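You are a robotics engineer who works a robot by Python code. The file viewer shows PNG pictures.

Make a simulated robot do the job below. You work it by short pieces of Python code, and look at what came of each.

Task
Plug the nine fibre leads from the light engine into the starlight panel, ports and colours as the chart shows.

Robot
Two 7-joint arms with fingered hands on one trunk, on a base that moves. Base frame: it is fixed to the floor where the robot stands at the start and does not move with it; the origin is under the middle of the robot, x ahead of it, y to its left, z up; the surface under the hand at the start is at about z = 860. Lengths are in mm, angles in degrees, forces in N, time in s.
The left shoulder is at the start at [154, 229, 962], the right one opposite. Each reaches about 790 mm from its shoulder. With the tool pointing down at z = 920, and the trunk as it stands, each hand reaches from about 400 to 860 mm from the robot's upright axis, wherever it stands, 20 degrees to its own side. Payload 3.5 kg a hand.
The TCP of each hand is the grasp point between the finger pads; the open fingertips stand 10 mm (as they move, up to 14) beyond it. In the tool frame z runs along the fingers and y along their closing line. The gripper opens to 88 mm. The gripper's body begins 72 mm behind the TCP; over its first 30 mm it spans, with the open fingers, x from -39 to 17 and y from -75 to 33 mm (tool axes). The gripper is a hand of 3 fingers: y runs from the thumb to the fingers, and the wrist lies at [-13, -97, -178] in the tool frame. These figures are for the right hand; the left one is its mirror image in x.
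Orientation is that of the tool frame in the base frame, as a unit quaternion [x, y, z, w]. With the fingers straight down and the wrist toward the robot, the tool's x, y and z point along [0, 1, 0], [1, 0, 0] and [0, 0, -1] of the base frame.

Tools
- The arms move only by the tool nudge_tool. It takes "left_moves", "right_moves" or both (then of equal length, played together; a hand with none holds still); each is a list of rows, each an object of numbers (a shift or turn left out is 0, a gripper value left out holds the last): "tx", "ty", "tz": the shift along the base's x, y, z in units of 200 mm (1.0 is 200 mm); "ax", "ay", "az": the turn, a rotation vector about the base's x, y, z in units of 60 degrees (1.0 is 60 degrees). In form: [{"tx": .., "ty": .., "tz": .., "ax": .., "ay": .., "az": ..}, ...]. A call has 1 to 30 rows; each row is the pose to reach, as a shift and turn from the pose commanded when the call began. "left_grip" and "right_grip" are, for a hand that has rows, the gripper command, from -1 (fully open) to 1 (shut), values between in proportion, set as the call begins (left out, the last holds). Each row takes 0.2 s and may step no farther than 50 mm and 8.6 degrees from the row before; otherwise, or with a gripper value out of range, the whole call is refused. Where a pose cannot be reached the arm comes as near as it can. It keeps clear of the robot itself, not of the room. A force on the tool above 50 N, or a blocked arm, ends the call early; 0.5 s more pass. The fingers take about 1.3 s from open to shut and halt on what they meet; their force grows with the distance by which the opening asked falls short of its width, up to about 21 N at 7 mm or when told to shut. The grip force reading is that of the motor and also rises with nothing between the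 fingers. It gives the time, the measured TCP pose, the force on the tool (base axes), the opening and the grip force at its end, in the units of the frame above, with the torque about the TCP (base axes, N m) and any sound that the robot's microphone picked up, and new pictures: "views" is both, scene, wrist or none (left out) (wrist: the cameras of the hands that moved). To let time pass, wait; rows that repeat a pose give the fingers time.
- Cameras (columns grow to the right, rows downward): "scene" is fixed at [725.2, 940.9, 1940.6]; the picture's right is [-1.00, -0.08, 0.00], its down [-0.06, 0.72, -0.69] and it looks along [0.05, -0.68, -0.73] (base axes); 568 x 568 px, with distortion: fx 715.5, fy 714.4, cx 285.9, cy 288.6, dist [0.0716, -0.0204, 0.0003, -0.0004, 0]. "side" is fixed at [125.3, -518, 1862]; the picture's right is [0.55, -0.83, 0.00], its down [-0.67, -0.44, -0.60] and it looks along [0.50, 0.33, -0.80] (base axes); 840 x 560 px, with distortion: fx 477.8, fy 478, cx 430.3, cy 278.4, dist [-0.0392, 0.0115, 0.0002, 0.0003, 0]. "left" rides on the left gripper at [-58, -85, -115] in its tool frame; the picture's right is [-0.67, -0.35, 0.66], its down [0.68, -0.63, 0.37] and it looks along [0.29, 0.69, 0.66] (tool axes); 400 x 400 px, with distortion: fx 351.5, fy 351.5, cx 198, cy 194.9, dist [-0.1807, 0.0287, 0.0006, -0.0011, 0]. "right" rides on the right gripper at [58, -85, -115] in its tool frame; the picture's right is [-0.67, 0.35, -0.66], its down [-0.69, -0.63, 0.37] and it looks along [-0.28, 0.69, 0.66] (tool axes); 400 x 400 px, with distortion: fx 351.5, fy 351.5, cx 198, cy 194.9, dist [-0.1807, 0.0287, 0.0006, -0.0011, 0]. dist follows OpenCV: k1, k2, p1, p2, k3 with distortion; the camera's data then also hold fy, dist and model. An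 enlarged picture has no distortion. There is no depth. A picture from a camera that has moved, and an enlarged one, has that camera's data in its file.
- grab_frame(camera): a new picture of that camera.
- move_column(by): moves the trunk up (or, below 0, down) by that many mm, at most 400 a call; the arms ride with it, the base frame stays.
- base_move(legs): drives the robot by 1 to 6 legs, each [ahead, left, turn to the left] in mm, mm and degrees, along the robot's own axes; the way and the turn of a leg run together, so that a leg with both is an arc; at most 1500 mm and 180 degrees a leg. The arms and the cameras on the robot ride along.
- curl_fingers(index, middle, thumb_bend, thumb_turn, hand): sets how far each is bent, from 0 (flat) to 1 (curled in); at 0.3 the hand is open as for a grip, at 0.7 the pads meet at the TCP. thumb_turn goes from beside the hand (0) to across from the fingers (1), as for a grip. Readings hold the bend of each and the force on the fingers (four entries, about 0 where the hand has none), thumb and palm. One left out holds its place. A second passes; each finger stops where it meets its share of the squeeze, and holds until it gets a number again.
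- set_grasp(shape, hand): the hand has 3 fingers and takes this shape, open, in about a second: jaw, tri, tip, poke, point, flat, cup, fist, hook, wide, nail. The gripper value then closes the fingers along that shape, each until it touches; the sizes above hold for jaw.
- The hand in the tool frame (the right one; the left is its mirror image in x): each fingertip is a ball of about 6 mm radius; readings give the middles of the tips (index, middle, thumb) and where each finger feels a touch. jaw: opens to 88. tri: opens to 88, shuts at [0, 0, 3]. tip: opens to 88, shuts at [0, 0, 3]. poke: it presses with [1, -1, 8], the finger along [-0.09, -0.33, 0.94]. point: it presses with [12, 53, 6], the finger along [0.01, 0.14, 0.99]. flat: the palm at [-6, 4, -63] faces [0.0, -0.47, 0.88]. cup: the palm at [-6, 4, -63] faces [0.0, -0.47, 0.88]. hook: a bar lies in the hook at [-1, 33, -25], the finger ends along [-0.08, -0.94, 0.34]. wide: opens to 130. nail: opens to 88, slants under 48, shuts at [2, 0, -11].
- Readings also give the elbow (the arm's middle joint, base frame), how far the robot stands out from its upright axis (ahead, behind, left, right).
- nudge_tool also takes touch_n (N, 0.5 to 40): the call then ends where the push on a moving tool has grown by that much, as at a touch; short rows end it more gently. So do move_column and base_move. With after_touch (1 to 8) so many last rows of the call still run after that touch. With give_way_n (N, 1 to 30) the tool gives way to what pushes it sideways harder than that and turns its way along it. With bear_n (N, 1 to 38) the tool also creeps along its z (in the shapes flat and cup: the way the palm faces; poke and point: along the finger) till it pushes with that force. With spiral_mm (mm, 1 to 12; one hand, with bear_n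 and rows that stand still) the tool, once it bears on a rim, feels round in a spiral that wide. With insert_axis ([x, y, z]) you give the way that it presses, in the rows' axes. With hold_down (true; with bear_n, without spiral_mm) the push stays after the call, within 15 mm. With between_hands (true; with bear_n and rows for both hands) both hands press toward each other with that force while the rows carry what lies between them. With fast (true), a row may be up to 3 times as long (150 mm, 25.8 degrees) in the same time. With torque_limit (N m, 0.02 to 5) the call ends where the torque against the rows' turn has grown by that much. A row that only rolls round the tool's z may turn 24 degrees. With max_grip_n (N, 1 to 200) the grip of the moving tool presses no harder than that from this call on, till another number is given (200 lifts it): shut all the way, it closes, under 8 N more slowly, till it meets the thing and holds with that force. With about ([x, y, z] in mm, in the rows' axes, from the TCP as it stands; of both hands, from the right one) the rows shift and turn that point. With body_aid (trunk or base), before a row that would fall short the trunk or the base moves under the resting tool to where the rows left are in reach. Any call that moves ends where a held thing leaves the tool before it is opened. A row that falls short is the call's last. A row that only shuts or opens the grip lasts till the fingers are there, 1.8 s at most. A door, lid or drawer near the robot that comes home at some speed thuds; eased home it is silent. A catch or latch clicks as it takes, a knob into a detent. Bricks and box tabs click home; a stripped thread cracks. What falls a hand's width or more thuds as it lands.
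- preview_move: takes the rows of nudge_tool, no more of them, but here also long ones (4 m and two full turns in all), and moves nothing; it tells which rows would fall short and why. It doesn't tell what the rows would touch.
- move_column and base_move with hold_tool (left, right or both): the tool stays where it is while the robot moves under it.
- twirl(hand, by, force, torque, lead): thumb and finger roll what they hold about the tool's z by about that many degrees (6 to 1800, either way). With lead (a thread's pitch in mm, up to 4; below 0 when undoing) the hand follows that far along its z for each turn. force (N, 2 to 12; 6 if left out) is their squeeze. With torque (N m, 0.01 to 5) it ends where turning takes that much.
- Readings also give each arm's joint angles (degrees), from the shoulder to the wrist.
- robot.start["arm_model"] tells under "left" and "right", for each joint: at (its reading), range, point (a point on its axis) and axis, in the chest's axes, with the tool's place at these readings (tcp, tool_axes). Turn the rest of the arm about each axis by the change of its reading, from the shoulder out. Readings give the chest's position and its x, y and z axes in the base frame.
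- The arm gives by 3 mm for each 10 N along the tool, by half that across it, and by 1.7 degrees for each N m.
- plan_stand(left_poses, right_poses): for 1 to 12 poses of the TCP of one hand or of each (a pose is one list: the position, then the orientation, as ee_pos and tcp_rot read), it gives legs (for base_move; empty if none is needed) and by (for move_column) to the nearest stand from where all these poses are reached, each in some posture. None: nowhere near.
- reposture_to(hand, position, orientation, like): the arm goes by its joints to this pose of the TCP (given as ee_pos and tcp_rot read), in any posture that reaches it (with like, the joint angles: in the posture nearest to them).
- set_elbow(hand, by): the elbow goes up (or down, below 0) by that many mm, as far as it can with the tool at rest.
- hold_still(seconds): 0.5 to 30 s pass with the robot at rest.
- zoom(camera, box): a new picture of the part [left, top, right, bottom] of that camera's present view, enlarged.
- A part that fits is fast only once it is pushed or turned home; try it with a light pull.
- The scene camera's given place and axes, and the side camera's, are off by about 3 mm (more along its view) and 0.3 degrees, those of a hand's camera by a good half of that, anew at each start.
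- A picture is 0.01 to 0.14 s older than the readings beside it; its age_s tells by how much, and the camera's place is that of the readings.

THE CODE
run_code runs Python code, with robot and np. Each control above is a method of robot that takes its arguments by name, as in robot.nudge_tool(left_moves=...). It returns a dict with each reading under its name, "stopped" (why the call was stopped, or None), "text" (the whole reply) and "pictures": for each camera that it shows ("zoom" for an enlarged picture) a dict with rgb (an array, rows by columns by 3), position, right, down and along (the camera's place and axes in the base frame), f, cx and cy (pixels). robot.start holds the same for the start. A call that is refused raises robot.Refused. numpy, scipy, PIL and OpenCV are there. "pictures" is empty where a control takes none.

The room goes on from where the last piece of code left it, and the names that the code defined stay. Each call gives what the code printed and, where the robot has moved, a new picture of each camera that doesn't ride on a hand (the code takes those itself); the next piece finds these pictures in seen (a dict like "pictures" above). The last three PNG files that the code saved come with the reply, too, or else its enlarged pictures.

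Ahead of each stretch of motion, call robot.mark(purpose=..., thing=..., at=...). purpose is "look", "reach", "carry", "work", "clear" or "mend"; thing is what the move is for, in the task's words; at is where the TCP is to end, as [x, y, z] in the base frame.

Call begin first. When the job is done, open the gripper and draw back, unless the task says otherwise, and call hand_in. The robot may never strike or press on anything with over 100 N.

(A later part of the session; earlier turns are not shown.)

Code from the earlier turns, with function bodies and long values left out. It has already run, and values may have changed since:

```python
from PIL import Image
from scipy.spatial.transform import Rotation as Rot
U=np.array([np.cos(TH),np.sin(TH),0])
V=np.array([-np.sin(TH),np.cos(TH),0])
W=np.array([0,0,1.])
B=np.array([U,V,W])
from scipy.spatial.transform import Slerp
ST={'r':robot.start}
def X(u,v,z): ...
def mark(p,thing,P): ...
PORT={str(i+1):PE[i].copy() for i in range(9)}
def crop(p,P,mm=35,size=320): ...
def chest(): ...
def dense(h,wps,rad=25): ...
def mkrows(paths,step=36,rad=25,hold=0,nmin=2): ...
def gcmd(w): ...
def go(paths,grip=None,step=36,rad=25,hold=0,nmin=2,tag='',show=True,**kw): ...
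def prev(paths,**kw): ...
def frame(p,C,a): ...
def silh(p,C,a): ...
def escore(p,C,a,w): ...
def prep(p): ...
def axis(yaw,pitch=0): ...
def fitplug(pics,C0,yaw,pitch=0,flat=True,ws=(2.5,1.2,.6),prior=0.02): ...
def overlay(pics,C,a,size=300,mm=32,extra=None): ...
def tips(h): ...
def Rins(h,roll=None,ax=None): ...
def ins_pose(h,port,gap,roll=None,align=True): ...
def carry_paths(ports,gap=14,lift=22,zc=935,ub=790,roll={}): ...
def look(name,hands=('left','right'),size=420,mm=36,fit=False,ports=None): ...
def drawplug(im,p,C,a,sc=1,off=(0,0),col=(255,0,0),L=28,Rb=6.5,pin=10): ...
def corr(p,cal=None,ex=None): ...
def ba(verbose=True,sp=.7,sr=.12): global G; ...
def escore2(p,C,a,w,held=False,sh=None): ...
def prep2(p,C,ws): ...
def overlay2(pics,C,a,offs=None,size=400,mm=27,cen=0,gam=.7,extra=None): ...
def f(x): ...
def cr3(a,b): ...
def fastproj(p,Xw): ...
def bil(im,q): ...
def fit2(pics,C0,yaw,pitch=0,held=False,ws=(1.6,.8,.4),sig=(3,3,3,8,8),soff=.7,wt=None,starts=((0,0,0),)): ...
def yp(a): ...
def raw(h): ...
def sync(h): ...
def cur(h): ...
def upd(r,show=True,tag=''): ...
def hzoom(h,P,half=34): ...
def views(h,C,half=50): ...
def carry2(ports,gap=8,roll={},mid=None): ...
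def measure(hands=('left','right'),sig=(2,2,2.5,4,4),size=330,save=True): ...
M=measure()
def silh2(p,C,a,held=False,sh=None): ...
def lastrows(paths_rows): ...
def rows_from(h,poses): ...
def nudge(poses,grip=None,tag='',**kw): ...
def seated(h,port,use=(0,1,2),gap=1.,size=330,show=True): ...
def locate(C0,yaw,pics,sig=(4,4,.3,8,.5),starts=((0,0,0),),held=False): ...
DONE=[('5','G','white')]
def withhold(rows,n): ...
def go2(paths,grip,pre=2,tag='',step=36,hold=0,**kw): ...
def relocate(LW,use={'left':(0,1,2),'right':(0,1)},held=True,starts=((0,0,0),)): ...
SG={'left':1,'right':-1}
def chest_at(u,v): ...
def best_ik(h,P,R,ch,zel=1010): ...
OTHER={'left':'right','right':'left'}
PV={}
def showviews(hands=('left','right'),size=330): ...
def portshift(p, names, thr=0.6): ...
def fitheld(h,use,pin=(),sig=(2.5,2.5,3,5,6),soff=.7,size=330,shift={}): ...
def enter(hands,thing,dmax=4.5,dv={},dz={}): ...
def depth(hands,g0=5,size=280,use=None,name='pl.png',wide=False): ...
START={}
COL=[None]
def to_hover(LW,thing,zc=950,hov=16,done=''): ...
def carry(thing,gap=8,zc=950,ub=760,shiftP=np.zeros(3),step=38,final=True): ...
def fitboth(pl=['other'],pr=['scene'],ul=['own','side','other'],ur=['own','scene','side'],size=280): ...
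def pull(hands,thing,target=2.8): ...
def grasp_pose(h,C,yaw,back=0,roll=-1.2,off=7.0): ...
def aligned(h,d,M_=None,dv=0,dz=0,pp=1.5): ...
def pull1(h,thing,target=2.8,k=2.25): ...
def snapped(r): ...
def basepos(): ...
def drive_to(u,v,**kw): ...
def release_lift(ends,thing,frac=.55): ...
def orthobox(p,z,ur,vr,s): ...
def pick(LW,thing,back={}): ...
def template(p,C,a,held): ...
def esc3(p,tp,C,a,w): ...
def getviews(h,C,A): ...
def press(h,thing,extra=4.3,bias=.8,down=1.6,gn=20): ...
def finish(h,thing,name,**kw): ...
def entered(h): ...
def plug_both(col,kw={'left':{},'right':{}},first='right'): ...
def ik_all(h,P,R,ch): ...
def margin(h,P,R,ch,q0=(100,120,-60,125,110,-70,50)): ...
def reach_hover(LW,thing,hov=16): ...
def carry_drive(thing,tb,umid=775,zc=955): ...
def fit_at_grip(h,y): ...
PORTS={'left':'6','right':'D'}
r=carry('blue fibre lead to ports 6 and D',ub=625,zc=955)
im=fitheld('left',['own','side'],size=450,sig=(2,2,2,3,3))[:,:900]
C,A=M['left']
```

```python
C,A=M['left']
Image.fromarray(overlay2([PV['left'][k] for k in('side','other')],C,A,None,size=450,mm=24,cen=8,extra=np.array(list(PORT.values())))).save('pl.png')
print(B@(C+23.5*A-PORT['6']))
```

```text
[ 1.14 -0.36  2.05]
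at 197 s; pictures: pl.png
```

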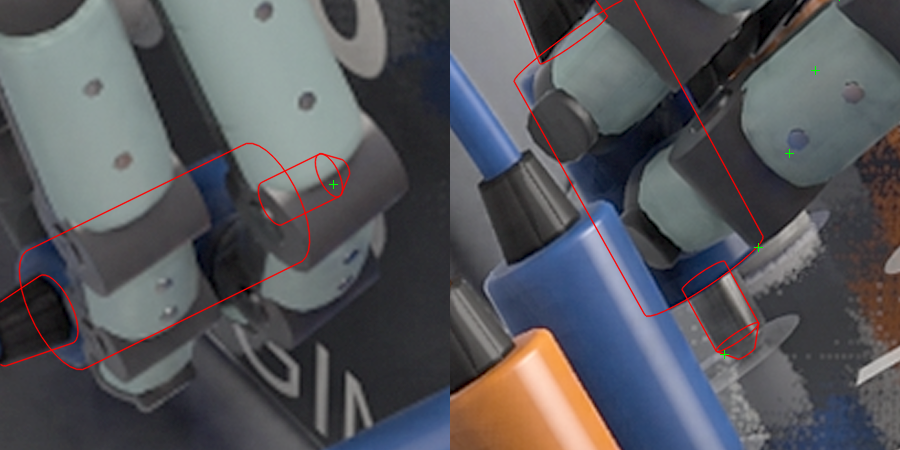

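```python
Pl,Rl=cur('left');Pr,Rr=cur('right')
dl=-2.6*W+.2*V;dr=.7*V+.3*W
mark('work','blue fibre lead into ports 6 and D',Pl+dl+3*U)
r=nudge({'left':[(Pl+dl*.7-1.2*U,Rl),(Pl+dl-.7*U,Rl),(Pl+dl+1*U,Rl),(Pl+dl+2.8*U,Rl),(Pl+dl+2.8*U,Rl),(Pl+dl+2.8*U,Rl)],
 'right':[(Pr+dr*.7,Rr),(Pr+dr+.7*U,Rr),(Pr+dr+2.2*U,Rr),(Pr+dr+3.7*U,Rr),(Pr+dr+3.7*U,Rr),(Pr+dr+3.7*U,Rr)]},touch_n=6,tag='enter')
depth(['left','right'],6,size=170,name='pe.png')
def finish_both(col,kw={'left':{},'right':{}},first='right'):
    nm={'left':'engine port '+PORTS['left'],'right':'panel port '+PORTS['right']}
    if not finish(first,f'{col} fibre lead into '+nm[first],'p1.png',**kw[first]): return False
    o=OTHER[first];depth([o],6,size=170,name='pe.png')
    if not entered(o): print('CHECK');return False
    return finish(o,f'{col} fibre lead into '+nm[o],'p2.png',**kw[o])
if not r['stopped'] and entered('left') and entered('right'): print(finish_both('blue',kw={'left':{'gn':19},'right':{'gn':18}}))
```

```text
[enter] t=198.8 stopped=None
   l uvz [841.27 294.67 910.4 ] F [-2.62 -0.13 -1.  ] w 5.9 gf 9.7 ff [5.7, 2.9, 0.0, 0.0, 9.0, 0.1]
   r uvz [843.52 -67.75 911.2 ] F [-2.35  0.3  -0.3 ] w 8.5 gf 10.0 ff [6.0, 2.7, 0.1, 0.0, 8.6, 0.0]
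    meanF left [-2.66  0.17  0.09]
    meanF right [-1.6   0.17 -0.23]
left 6 shoulder [-6.97  0.2  -0.27] rear [-34.95   0.17   0.72] yaw,pitch 0.1 -2.0 [0.3 0.2]
right D shoulder [-7.43 -0.39 -0.03] rear [-35.4   -0.12   1.02] yaw,pitch -0.6 -2.1 [0.4 0.3 0.4 0.3]
[press] t=200.7 stopped=None
   r uvz [853.   -67.41 908.9 ] F [-8.04  0.09  1.9 ] w 6.8 gf 17.4 ff [11.1, 6.0, 0.0, 0.1, 17.4, 0.0]
    meanF right [-9.52  0.11  1.42]
     heard snap
    tips [[8.0, 8.8, 2.9], [-9.3, 9.1, 3.6], [3.1, -10.8, 3.0]]
[pull] t=201.7 stopped=None
   r uvz [849.97 -65.88 910.4 ] F [ 0.52 -2.26 -0.6 ] w 6.8 gf 11.5 ff [7.1, 4.2, 0.0, 0.1, 12.8, 0.0]
    meanF right [-0.2  -1.37  0.26]
right D shoulder [ 0.3  -0.42 -0.09] rear [-27.68   0.28  -0.59] yaw,pitch -1.4 1.0 [0.7 0.3 0.2 0.7]
left 6 shoulder [-6.77  0.35 -0.21] rear [-34.75   0.74   0.92] yaw,pitch -0.8 -2.3 [0.3 0.3]
[press] t=203.5 stopped=None
   l uvz [849.08 293.21 909.4 ] F [-14.33  -3.64   0.9 ] w 4.9 gf 19.2 ff [14.9, 7.4, 0.0, 0.0, 19.5, 0.0]
    meanF left [-14.92  -2.72   2.17]
    tips [[-1.2, 9.8, 4.4], [9.6, 8.3, 3.4], [-4.0, -10.3, 1.3]]
left 6 shoulder [-3.75 -0.47 -0.17] rear [-31.41  -4.74  -0.96] yaw,pitch 8.8 1.6 [0.2 0.3]
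False
at 204 s; pictures: scene, side, p1.png, pe.png, p2.png
```

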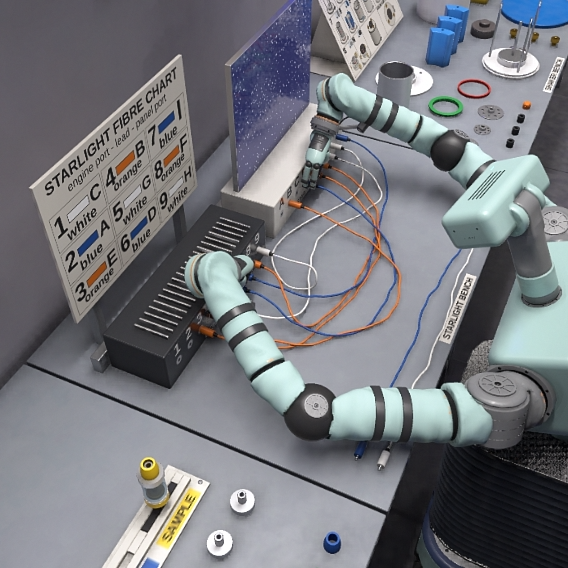

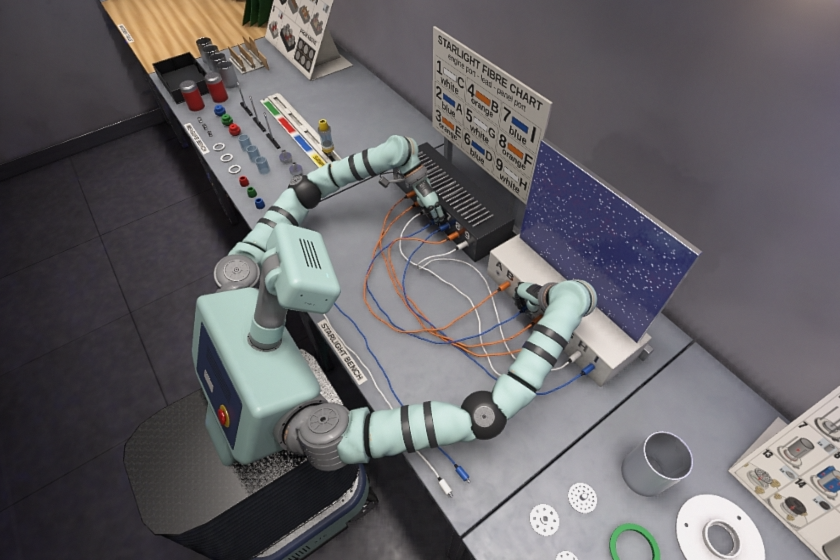

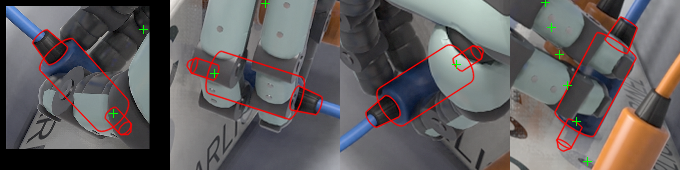

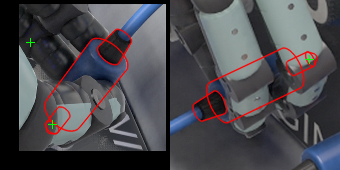

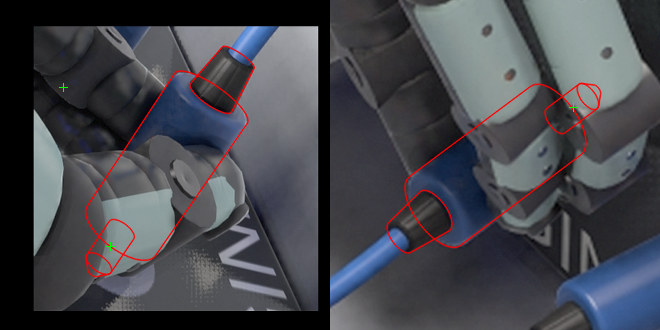

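```python
h='left';P,R=cur(h);d=3.7*V+.2*W
mark('work','blue fibre lead into engine port 6',P+d+3*U)
r=nudge({h:[(P+d*.6-1*U,R),(P+d-.3*U,R),(P+d+1*U,R),(P+d+2.2*U,R),(P+d+3*U,R),(P+d+3*U,R),(P+d+3*U,R)]},touch_n=10,max_grip_n=20,tag='press L')
print(r[h+'_fingertips'])
depth(['left'],0,size=260)
```

```text
[press L] t=205.1 stopped=None
   l uvz [854.1  296.05 908.9 ] F [-6.72 -2.3   3.8 ] w 3.9 gf 19.9 ff [14.3, 10.6, 0.1, 0.0, 21.9, 0.0]
    meanF left [-8.09 -2.69  3.53]
     heard snap
[[-5.9, 10.4, 3.7], [7.5, 10.1, 4.2], [-2.7, -10.3, 2.8]]
left 6 shoulder [ 0.25 -0.27 -0.64] rear [-27.72   0.14  -1.89] yaw,pitch -0.8 2.6 [0.3 0.3]
at 205 s; pictures: scene, side, pl.png
```

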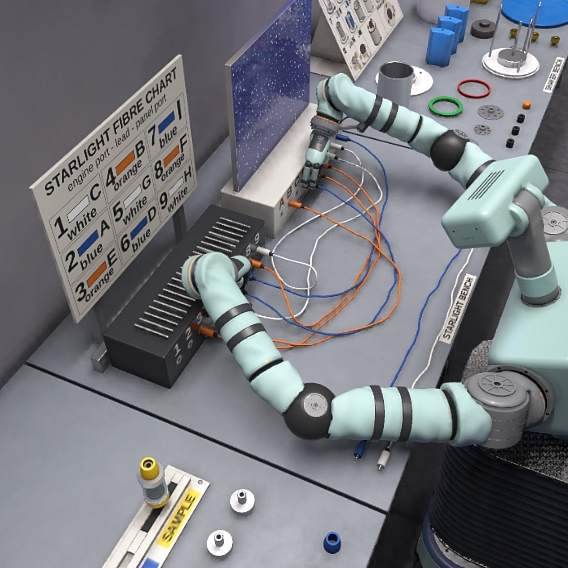

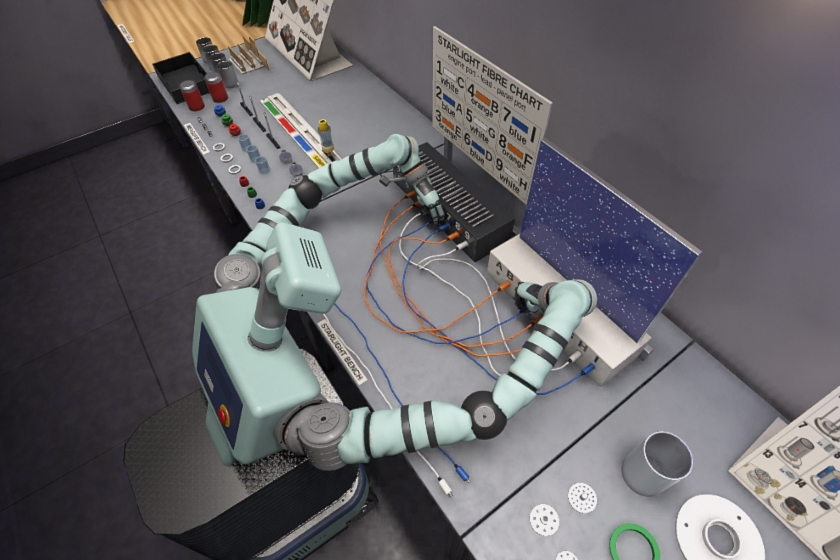

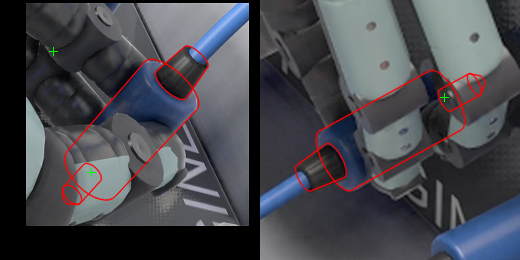

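```python
Pl,Rl=cur('left');Pr,Rr=cur('right')
dl=-6.0*U+2.2*W-.8*V;dr=-2.2*U+.3*W-.3*V
mark('work','blue fibre lead at ports 6 and D: light pull',Pl+dl*.5)
r=nudge({'left':[(Pl+dl*f,Rl) for f in(.45,.85,1,1,1)],'right':[(Pr+dr*f,Rr) for f in(.3,.7,1,1,1)]},max_grip_n=12,tag='pull')
depth(['left','right'],0,size=170)
LW=dict(START['B8']);relocate(LW,use={'left':(1,),'right':(2,)},held=False,starts=((0,0,0),(-3,0,0),(3,0,0)))
```

```text
[pull] t=206.2 stopped=None
   l uvz [851.74 297.51 909.4 ] F [-0.   -2.56  1.8 ] w 5.1 gf 12.6 ff [8.5, 7.9, 0.0, 0.1, 13.8, 0.0]
   r uvz [849.27 -66.56 910.5 ] F [ 4.11 -0.71 -0.9 ] w 6.9 gf 11.9 ff [6.9, 4.4, 0.0, 0.0, 12.1, 0.0]
    meanF left [ 0.52 -2.97  1.82]
    meanF right [ 2.73 -0.34 -0.14]
left 6 shoulder [ 0.52  0.36 -1.12] rear [-27.47   0.89  -1.87] yaw,pitch -1.1 1.5 [0.2 0.2]
right D shoulder [ 0.2  -0.41 -0.17] rear [-27.79   0.12  -0.5 ] yaw,pitch -1.1 0.7 [0.2 0.3 0.2 0.5]
left plug [508.38 509.25 867.01] 89.6 [0.4]
right plug [ 504.92 -271.37  866.96] -86.4 [0.1]
at 206 s; pictures: scene, side, pl.png, loc.png
```

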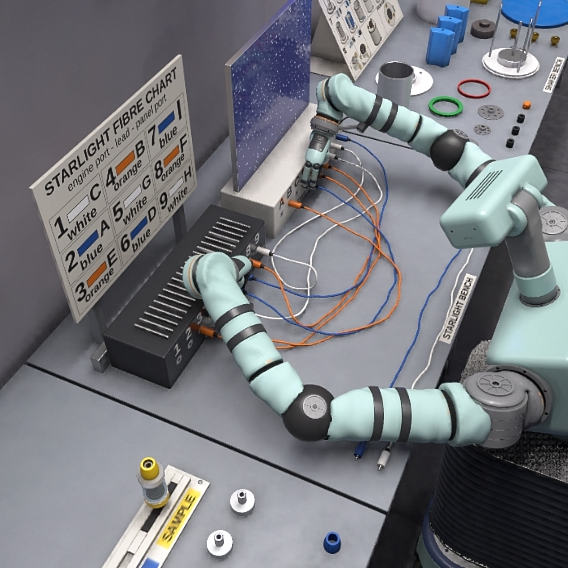

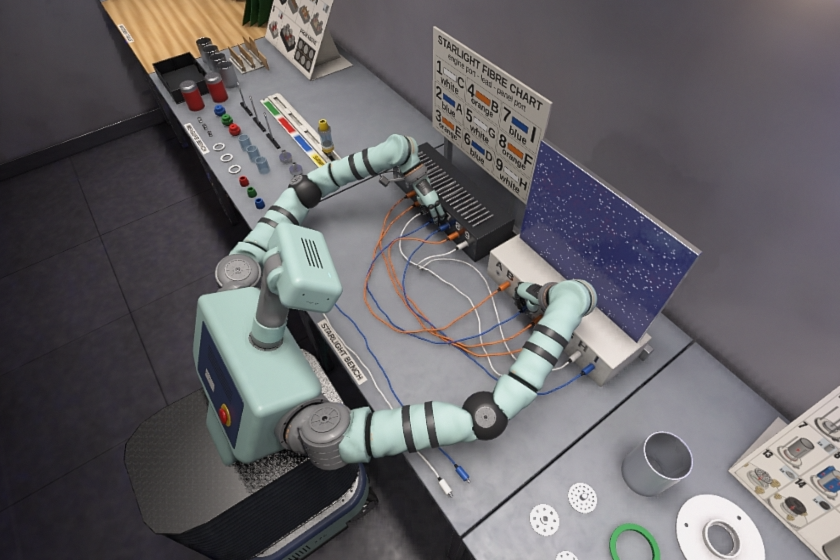

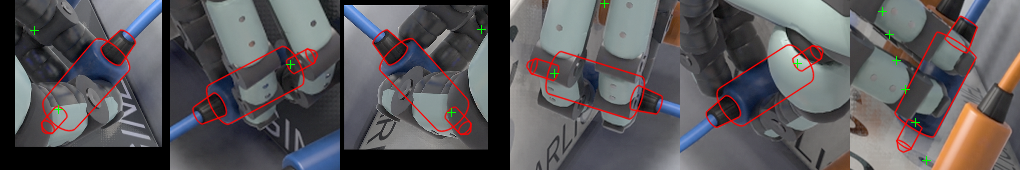

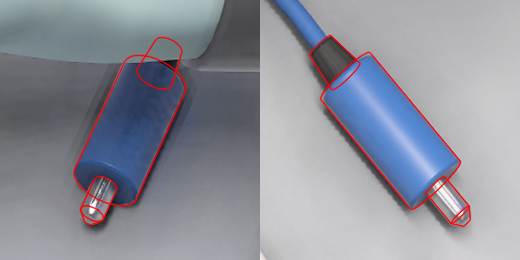

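```python
a=robot.grab_frame(camera='scene')['pictures']['scene']['rgb'];b=robot.grab_frame(camera='side')['pictures']['side']['rgb']
Image.fromarray(a).resize((1136,1136),Image.LANCZOS).save('s1.png');Image.fromarray(b).resize((1680,1120),Image.LANCZOS).save('s2.png')
print([B@cur(h)[0] for h in ['left','right']],basepos())
print({k:[(B@v[h][0],v[h][1]) for h in v] if isinstance(v,dict) else v for k,v in START.items() if k in('B8','W9')})
```

```text
[array([852.38, 297.99, 909.91]), array([849.98, -66.85, 910.26])] (array([163.36, 159.97]), -21.1)
{'B8': [(array([509.19, 508.87, 866.88]), np.float64(89.607632083689)), (array([ 505.66, -272.75,  866.99]), np.float64(-95.01620500922112))], 'W9': [(array([467.79, 510.49, 866.89]), np.float64(89.44321899780613)), (array([ 461.82, -273.5 ,  866.93]), np.float64(-91.57645034511268))]}
at 206 s; pictures: s1.png, s2.png
```

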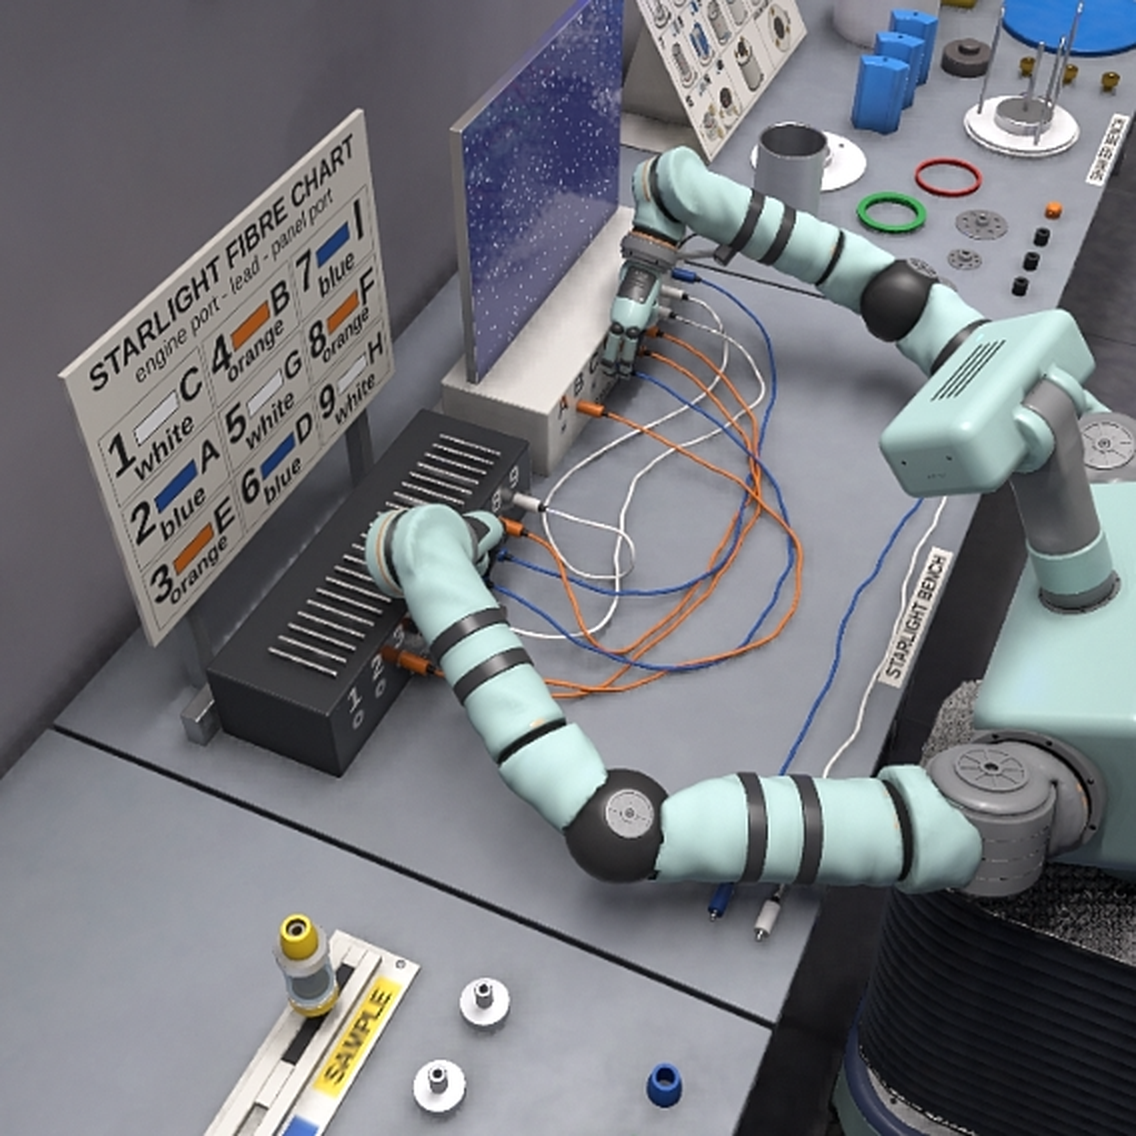

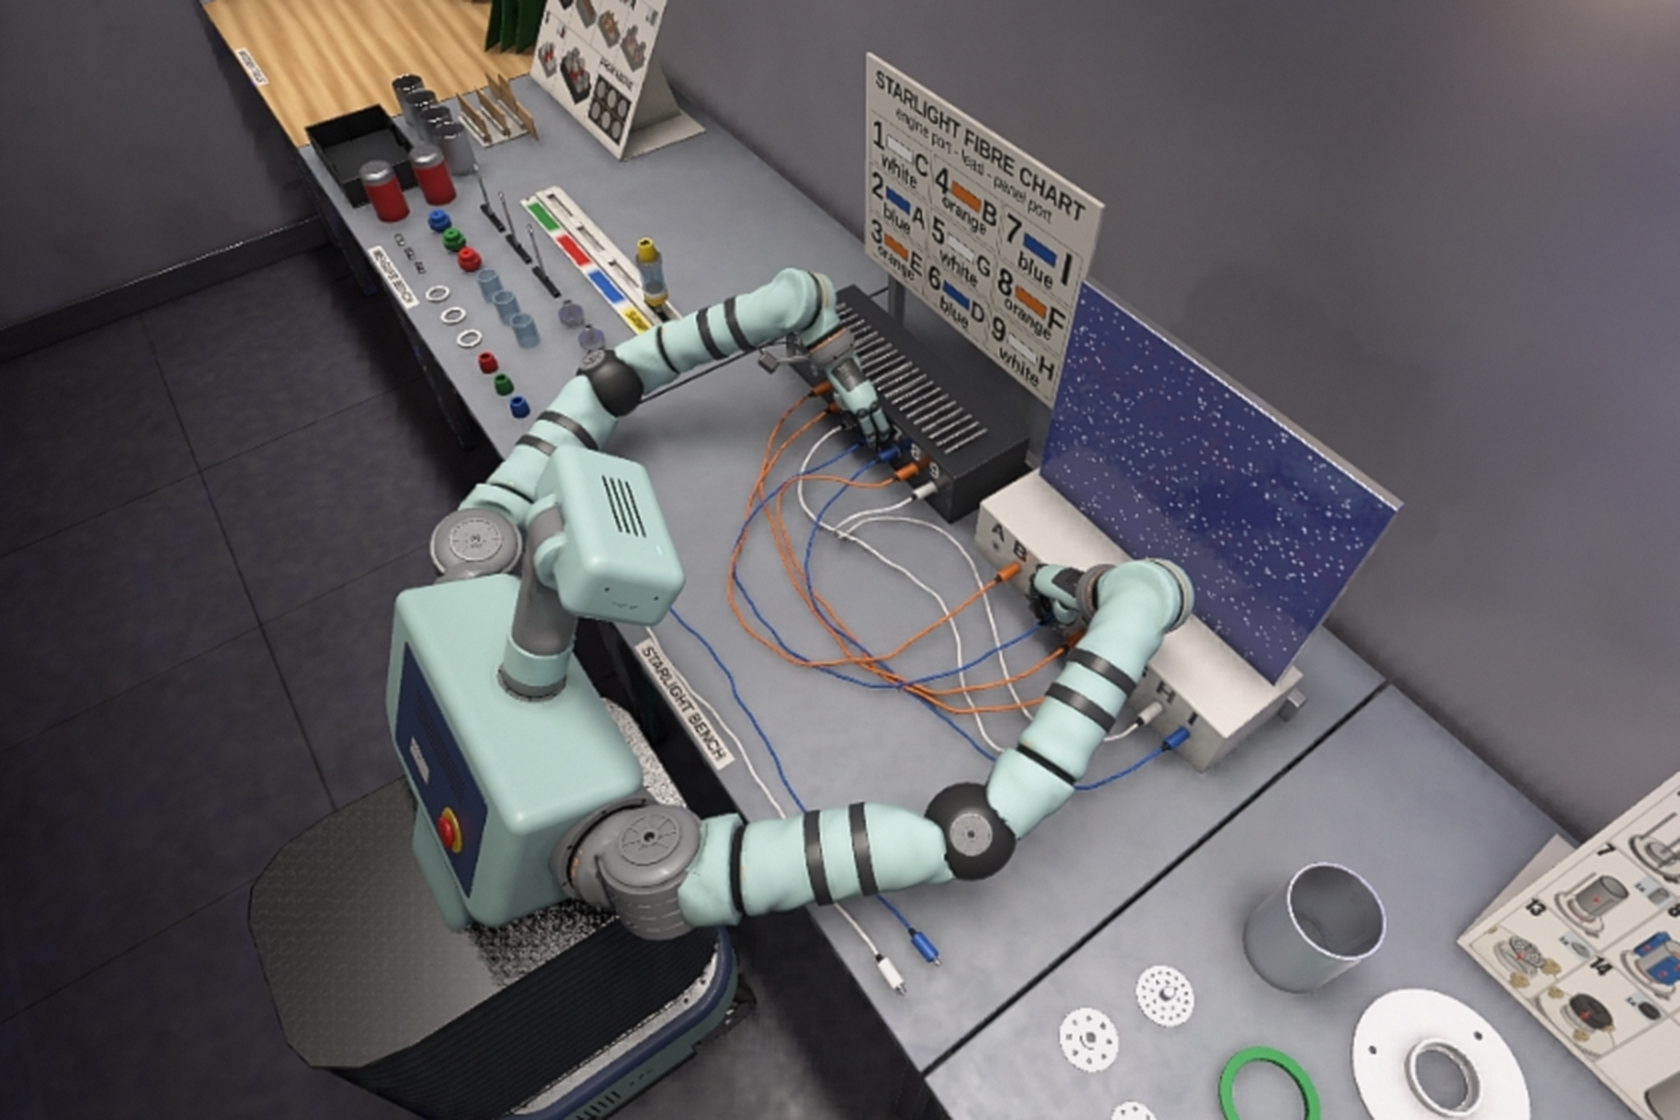

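```python
r=ST['r'];print(r['text'])
for (u,v) in [(35,135),(45,135),(60,135),(25,125)]:
    ch=chest_at(u,v)
    for h,(C,y) in LW.items():
        e,q=margin(h,*grasp_pose(h,C,y-2.5*SG[h]),ch);print((u,v),h,round(e,1),np.round(q))
```

```text
time: 206.2
left_ee_pos: [902.0, -19.3, 909.4]
left_tcp_rot: [0.976, -0.178, 0.08, 0.096]
left_ft_force: [-0.9, -2.4, 1.8]
left_mean force: [-0.55, -2.97, 1.82]
left_torque: [-0.06, 0.0, -0.03]
left_grip_width: 5.1
left_grip_force: 12.6
left_shape: jaw
left_bend: [0.66, 0.67, 0.66, 1.0]
left_finger forces: [8.5, 7.9, 0.0, 0.1, 13.8, 0.0]
left_fingertips: [[-3.8, 10.0, 3.5], [9.5, 8.8, 3.9], [-2.1, -10.8, 3.2]]
left_touch: [[-4.8, 5.8, 3.5], [9.8, 6.2, 5.2], [-2.2, -7.0, 3.0]]
left_joint angles: [107.1, 59.8, -50.6, 67.6, 145.7, -92.1, -31.7]
left_elbow: [736.7, 304.1, 968.7]
right_ee_pos: [772.3, -359.5, 910.5]
right_tcp_rot: [0.174, 0.983, 0.026, 0.056]
right_ft_force: [3.6, -2.1, -0.9]
right_mean force: [2.44, -1.27, -0.14]
right_torque: [-0.03, -0.02, 0.02]
right_grip_width: 6.9
right_grip_force: 11.9
right_shape: jaw
right_bend: [0.68, 0.67, 0.66, 1.0]
right_finger forces: [6.9, 4.4, 0.0, 0.0, 12.1, 0.0]
right_fingertips: [[4.3, 9.2, 3.5], [-9.7, 9.1, 3.0], [0.2, -11.3, 3.4]]
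right_touch: [[4.1, 5.5, 4.0], [-9.0, 4.7, 4.1], [0.0, -8.6, 3.4]]
right_joint angles: [108.8, 59.7, -48.7, 54.8, 153.3, -112.8, -29.1]
right_elbow: [459.4, -419.0, 976.1]
left joints allow a turn about the tool's z of: [40.0, -190.0]
right joints allow a turn about the tool's z of: [190.0, -20.0]
trunk travel left (down, up): [-46.0, 409.0]
robot x, y, heading: [209.0, 92.7, -21.1]
stands out: [744.0, 247.0, 458.0, 454.0]
chest position: [302.9, 54.2, 940.9]
chest axes: [[0.842, -0.3239, -0.4313], [0.3594, 0.9332, 0.0008], [0.4023, -0.1557, 0.9022]]
(35, 135) left 0.0 [103. 129. -65. 137. 108. -70.  57.]
(35, 135) right 0.0 [105. 131. -70. 133. 111. -66.  45.]
(45, 135) left 0.0 [ 89. 135. -54. 138. 110. -61.  54.]
(45, 135) right 0.0 [117. 132. -79. 135. 111. -71.  46.]
(60, 135) left 6.4 [ 79. 141. -49. 138. 115. -53.  47.]
(60, 135) right 0.0 [110. 136. -73. 137. 113. -67.  43.]
(25, 125) left 0.0 [104. 128. -67. 134. 108. -69.  55.]
(25, 125) right 0.0 [101. 128. -65. 133. 110. -66.  48.]
at 206 s; pictures: none, as the robot has not moved
```

```python
P,R=cur('left')
mark('work','blue fibre lead in engine port 6: light pull',P-1.6*U)
r=nudge({'left':[(P+f*(-1.6*U-.8*V+.3*W),R) for f in (.6,1,1,1)]},max_grip_n=12,tag='pull')
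FU=np.array(r['left_mean force'])@U;print('FU',FU)
depth(['left','right'],0,size=200,name='pe.png')
```

```text
[pull] t=207.3 stopped=None
   l uvz [851.33 296.61 907.7 ] F [ 4.8  -2.27  1.4 ] w 5.2 gf 12.5 ff [7.2, 6.0, 0.0, 0.1, 12.2, 0.1]
    meanF left [ 5.01 -1.38  1.17]
FU 5.0110395487222235
left 6 shoulder [ 0.18  0.35 -1.06] rear [-27.8    1.18  -1.79] yaw,pitch -1.7 1.5 [0.2 0.1]
right D shoulder [ 0.43 -0.31 -0.84] rear [-27.56   0.34  -1.22] yaw,pitch -1.3 0.8 [0.3 0.7 0.4 0.2]
at 207 s; pictures: scene, side, pe.png
```

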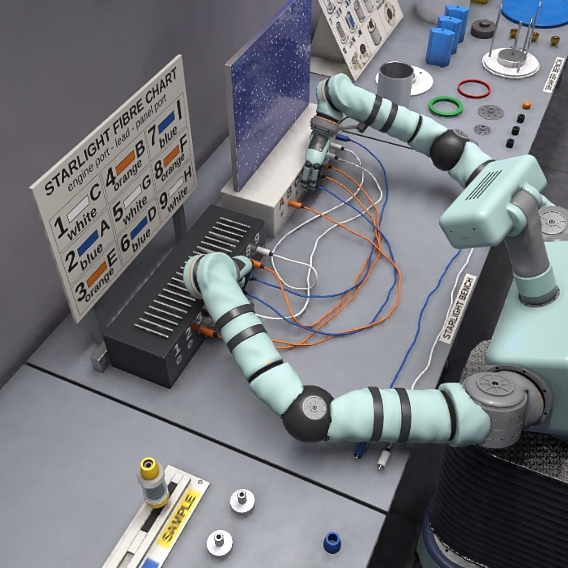

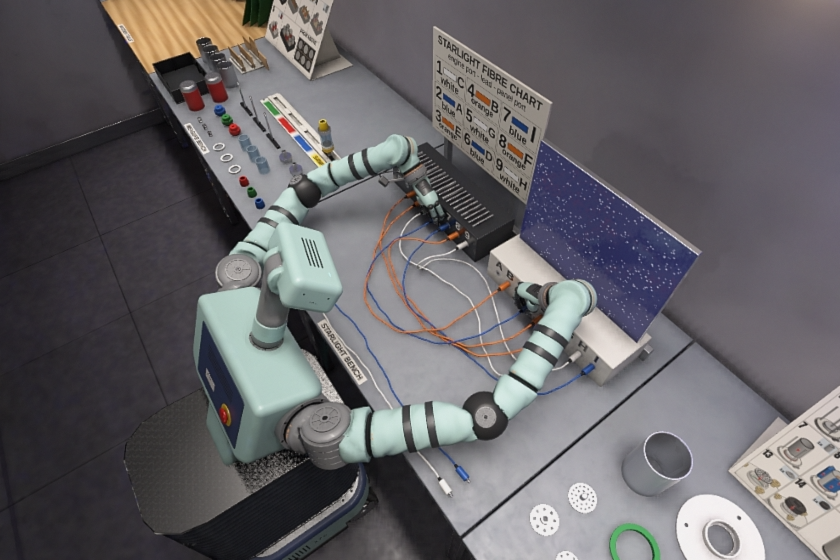

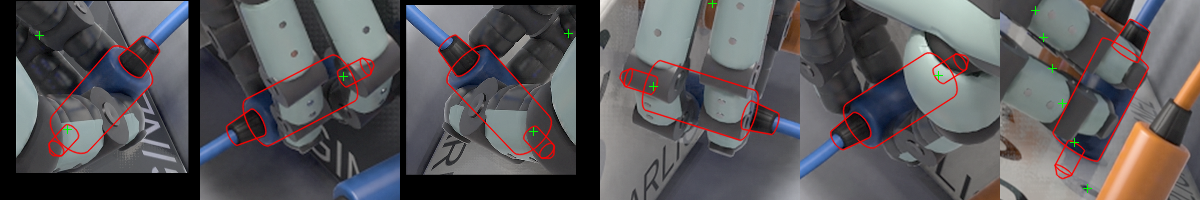

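```python
DONE.append(('6','D','blue'))
r=release_lift({'left':(715,455,962),'right':(715,-195,962)},'blue fibre lead 6-D',frac=.85)
print('elbows',B@np.array(r['left_elbow']),B@np.array(r['right_elbow']),r['left_joint angles'],r['right_joint angles'])
```

```text
[release] t=212.8 stopped=None
   l uvz [711.63 456.01 961.5 ] F [-0.84  0.54  0.1 ] w 21.6 gf 0.1 ff [0.1, 0.1, 0.0, 0.1, 0.1, 0.0]
   r uvz [ 711.25 -192.62  961.2 ] F [-0.48 -0.71  0.3 ] w 19.9 gf 0.2 ff [0.0, 0.0, 0.0, 0.0, 0.0, 0.1]
elbows [ 412.86  662.32 1037.9 ] [ 382.08 -355.06 1034.8 ] [114.9, 102.8, -56.7, 118.2, 120.0, -93.1, 61.0] [104.4, 106.5, -48.8, 112.4, 122.7, -90.3, 49.0]
at 213 s; pictures: scene, side
```

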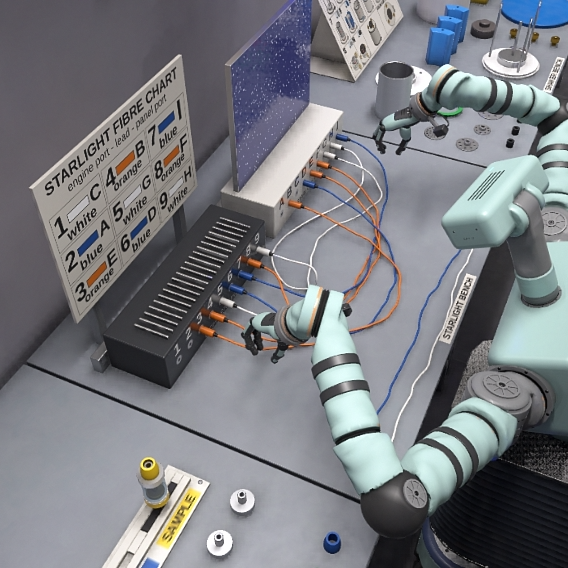

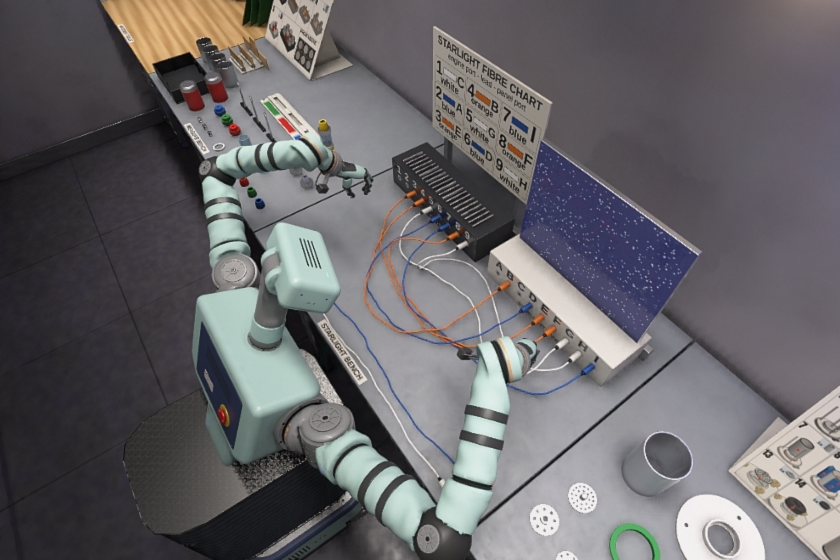

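```python
COL[0]='blue'
b,_=basepos();sh=X(33-b[0],132-b[1],0)
mark('reach','last blue fibre lead',cur('left')[0]+sh)
r=drive_to(33,132);print(r['stopped'])
if not r['stopped']:
    r=reach_hover(LW,'last blue fibre lead')
    relocate(LW,use={'left':(0,1),'right':(0,2)},held=True,starts=((0,0,0),))
```

```text
[] t=214.7 stopped=None
   l uvz [579.82 429.09 959.8 ] F [-0.82 -0.09 -0.3 ] w 21.6 gf 0.1 ff [0.0, 0.0, 0.0, 0.0, 0.0, 0.1]
   r uvz [ 583.83 -219.29  960.6 ] F [ 0.2  -0.25  0.  ] w 19.9 gf 0.1 ff [0.1, 0.1, 0.0, 0.1, 0.1, 0.1]
base (array([ 27.34, 131.16]), -20.8)
None
[hover] t=216.1 stopped=None
   l uvz [506.26 501.42 883.8 ] F [ 0.2  -0.25  0.3 ] w 21.6 gf 0.0 ff [0.0, 0.0, 0.0, 0.0, 0.1, 0.0]
   r uvz [ 503.79 -264.23  885.5 ] F [-0.19 -0.07 -0.2 ] w 19.9 gf 0.1 ff [0.0, 0.1, 0.0, 0.1, 0.1, 0.0]
elbows [ 154.99  644.25 1041.7 ] [ 132.1  -376.26 1056.9 ] [106.5, 127.8, -65.3, 134.5, 111.3, -73.4, 56.7] [97.7, 131.4, -60.7, 131.4, 114.3, -65.0, 43.8]
left err [-1.66 -0.16 -0.79] [-0.31  0.04 -0.06]
right err [-0.24  0.51 -0.02] [-0.19 -0.24  0.05]
left plug [508.34 509.11 866.86] 90.0 [0.2 0.5]
right plug [ 504.5  -271.35  866.99] -86.0 [0.2 0.6]
at 216 s; pictures: scene, side, loc.png
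```

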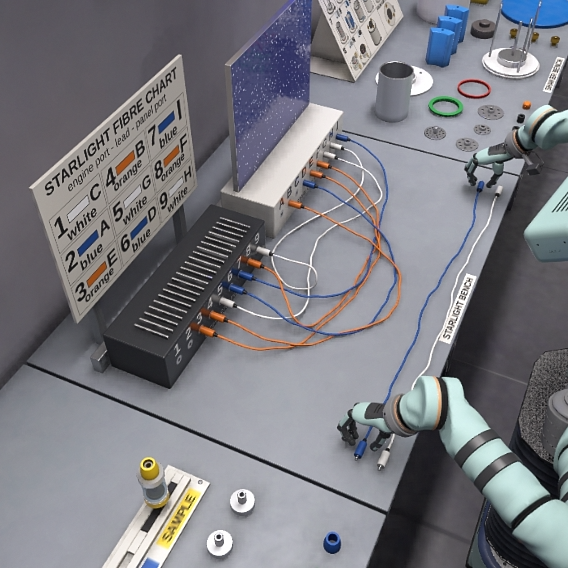

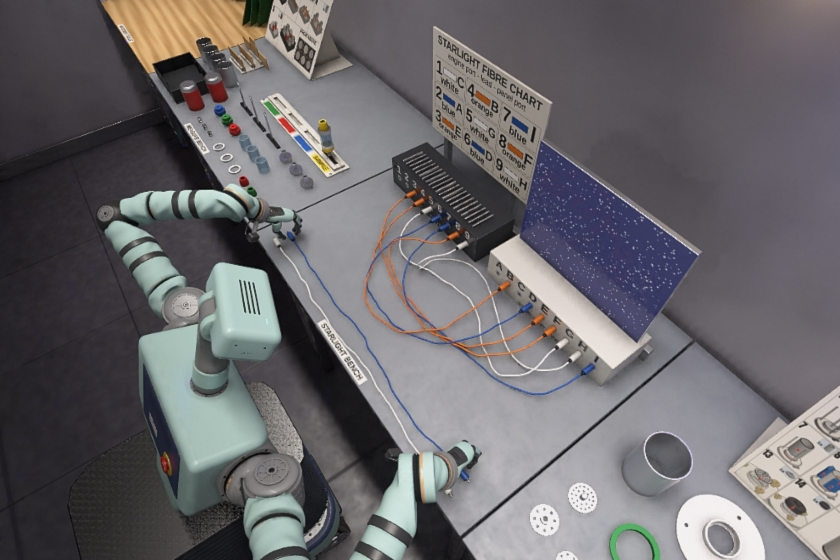

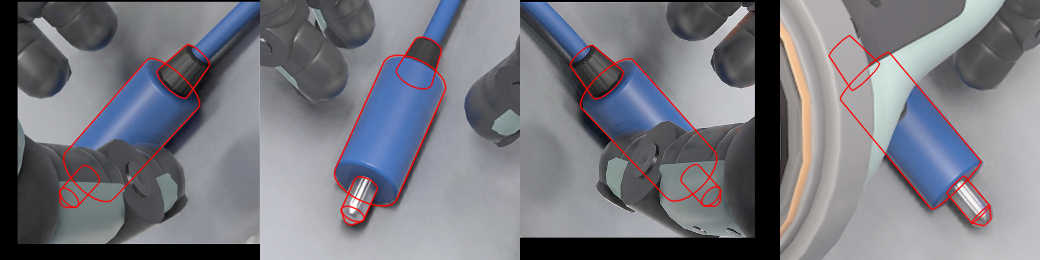

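```python
pick(LW,'last blue fibre lead')
PORTS={'left':'2','right':'A'};ROLLS={'left':-9,'right':-4}
for (u,v) in [(175,250),(190,250),(200,250),(190,230),(190,270)]:
    ch=chest_at(u,v);o=[]
    for h in PORTS:
        q,e,el=best_ik(h,*ins_pose(h,PORTS[h],-14,ROLLS[h]),ch);o.append((h,round(e,1),np.round(q),np.round(el)))
    print((u,v),*o,sep='\n   ')
```

```text
[down] t=218.2 stopped=None
   l uvz [508.88 501.55 870.7 ] F [-0.21 -0.29  1.5 ] w 23.4 gf 0.1 ff [1.3, 0.1, 0.0, 0.0, 0.0, 0.0]
   r uvz [ 502.43 -265.17  870.  ] F [-0.4  -0.36  4.7 ] w 20.8 gf 0.1 ff [0.1, 0.1, 0.1, 0.0, 4.5, 0.1]
left z 870.6 Fz 1.73 dz -0.7 ds 0
right z 870.4 Fz 2.12 dz -0.6 ds 0
[close] t=219.6 stopped=None
   l uvz [509.13 501.75 870.6 ] F [ 0.12 -1.45  1.2 ] w 10.9 gf 8.1 ff [6.4, 2.3, 0.0, 0.0, 7.2, 0.0]
   r uvz [ 502.52 -265.67  869.8 ] F [ 0.53 -0.55  1.4 ] w 9.2 gf 8.3 ff [5.1, 3.2, 0.1, 0.0, 8.2, 0.1]
    meanF left [ 0.42 -0.53  2.61]
    meanF right [-0.49  0.01  2.82]
left in hand (array([ 6.66, -1.51,  4.35]), array([ 0.99, -0.04,  0.11])) z 870.5 [[-5.6, 9.4, 2.8], [9.3, 9.2, 2.7], [0.0, -12.1, 1.7]]
right in hand (array([-5.22, -1.69,  3.86]), array([-0.99, -0.11,  0.1 ])) z 870.2 [[6.0, 10.4, 2.6], [-9.0, 10.2, 2.9], [0.1, -11.9, 2.3]]
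(175, 250)
   ('left', np.float64(0.0), array([ 112.,   67.,  -63.,   62.,  163., -100.,  -38.]), array([584., 656., 990.]))
   ('right', np.float64(0.0), array([ 116.,   61.,  -66.,   57.,  163., -105.,  -38.]), array([ 597., -135.,  999.]))
(190, 250)
   ('left', np.float64(0.0), array([111.,  71., -64.,  68., 163., -97., -37.]), array([588., 670., 992.]))
   ('right', np.float64(0.0), array([ 116.,   65.,  -67.,   64.,  163., -102.,  -37.]), array([ 601., -151., 1002.]))
(200, 250)
   ('left', np.float64(0.0), array([111.,  73., -64.,  72., 163., -95., -37.]), array([590., 678., 994.]))
   ('right', np.float64(0.0), array([ 116.,   67.,  -68.,   68.,  163., -100.,  -37.]), array([ 604., -160., 1004.]))
(190, 230)
   ('left', np.float64(0.0), array([ 108.,   71.,  -59.,   67.,  163., -101.,  -36.]), array([585., 655., 984.]))
   ('right', np.float64(0.0), array([118.,  64., -71.,  65., 163., -98., -38.]), array([ 604., -163., 1008.]))
(190, 270)
   ('left', np.float64(0.0), array([114.,  70., -68.,  70., 163., -92., -38.]), array([ 591.,  684., 1000.]))
   ('right', np.float64(0.0), array([ 113.,   66.,  -63.,   62.,  163., -106.,  -36.]), array([ 599., -137.,  995.]))
at 220 s; pictures: scene, side, grip.png
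```

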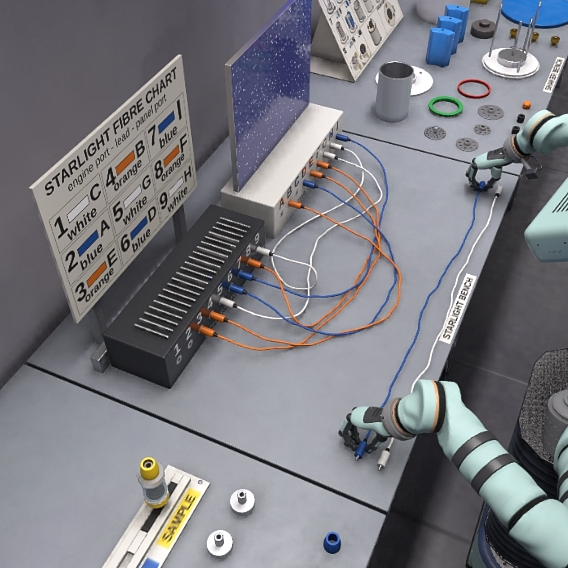

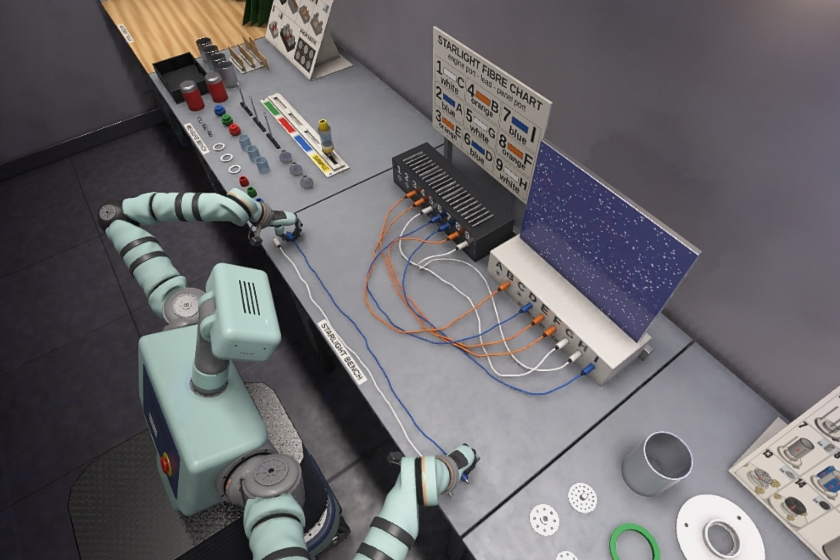

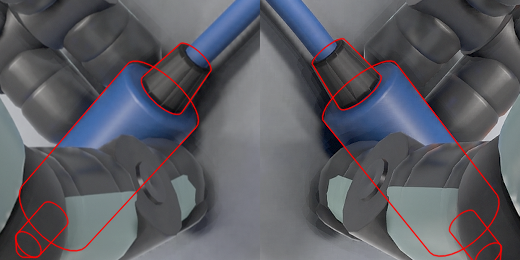

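```python
def carry_drive2(thing,tb,mids,frac=.5,zc=957):
    b,_=basepos();sh=X(tb[0]-b[0],tb[1]-b[1],0);paths={};SL={}
    for h in PORTS:
        P,R=cur(h);Pt,Rt=ins_pose(h,PORTS[h],8,ROLLS[h]);sl=Slerp([0,1],Rot.from_matrix([R,Rt]));SL[h]=sl;Pm=X(*mids[h],zc);bp=B@P;bm=B@Pm
        paths[h]=[(P+28*W-4*SG[h]*V,R,15),(X(bp[0]*.55+bm[0]*.45,bp[1]*.6+bm[1]*.4,zc-12),sl(.45*frac).as_matrix(),100),(Pm,sl(frac).as_matrix())]
    mark('carry',thing,paths['right'][-1][0])
    r=go(paths,step=38,max_grip_n=7,tag='lift');print('elbows',B@np.array(r['left_elbow']),B@np.array(r['right_elbow']))
    if r['stopped']: return r
    mark('carry',thing,cur('right')[0]+sh)
    return drive_to(*tb)
def to_ports(thing,zc=955):
    paths={}
    for h in PORTS:
        P,R=cur(h);Pt,Rt=ins_pose(h,PORTS[h],8,ROLLS[h]);bp=B@P;bt=B@Pt;sl=Slerp([0,1],Rot.from_matrix([R,Rt]))
        paths[h]=[(X(bp[0]*.8+bt[0]*.2,bp[1]*.25+bt[1]*.75,zc),sl(.8).as_matrix(),60),(Pt-18*U+28*W,Rt,22),(Pt,Rt)]
    mark('carry',thing,paths['right'][-1][0])
    r=go(paths,step=32,tag='to ports');print('elbows',B@np.array(r['left_elbow']),B@np.array(r['right_elbow']),'j5',r['left_joint angles'][4],r['right_joint angles'][4]);return r
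th='blue fibre lead to ports 2 and A'
r=carry_drive2(th,(183,250),{'left':(630,392),'right':(630,-258)},frac=.55)
print(r['stopped'],B@np.array(r['left_elbow']),B@np.array(r['right_elbow']))
```

```text
[lift] t=222.0 stopped=None
   l uvz [628.45 391.21 954.9 ] F [-0.26  0.12 -0.3 ] w 9.4 gf 6.7 ff [4.4, 2.3, 0.1, 0.1, 6.6, 0.0]
   r uvz [ 631.87 -255.04  956.9 ] F [ 0.46 -0.36 -1.  ] w 8.7 gf 7.0 ff [3.6, 2.8, 0.0, 0.0, 6.6, 0.0]
elbows [ 323.33  620.23 1022.7 ] [ 300.31 -374.5  1017.2 ]
[] t=224.1 stopped=None
   l uvz [783.54 505.28 955.8 ] F [ 0.26 -0.12 -0.8 ] w 9.4 gf 6.6 ff [4.3, 2.3, 0.0, 0.0, 6.5, 0.1]
   r uvz [ 785.89 -140.94  957.4 ] F [ 0.51 -0.23 -0.8 ] w 10.0 gf 6.9 ff [3.4, 3.2, 0.0, 0.1, 6.9, 0.1]
base (array([186.33, 240.49]), -20.8)
None [ 478.63  736.3  1026.4 ] [ 456.05 -256.45 1018.6 ]
at 224 s; pictures: scene, side
```

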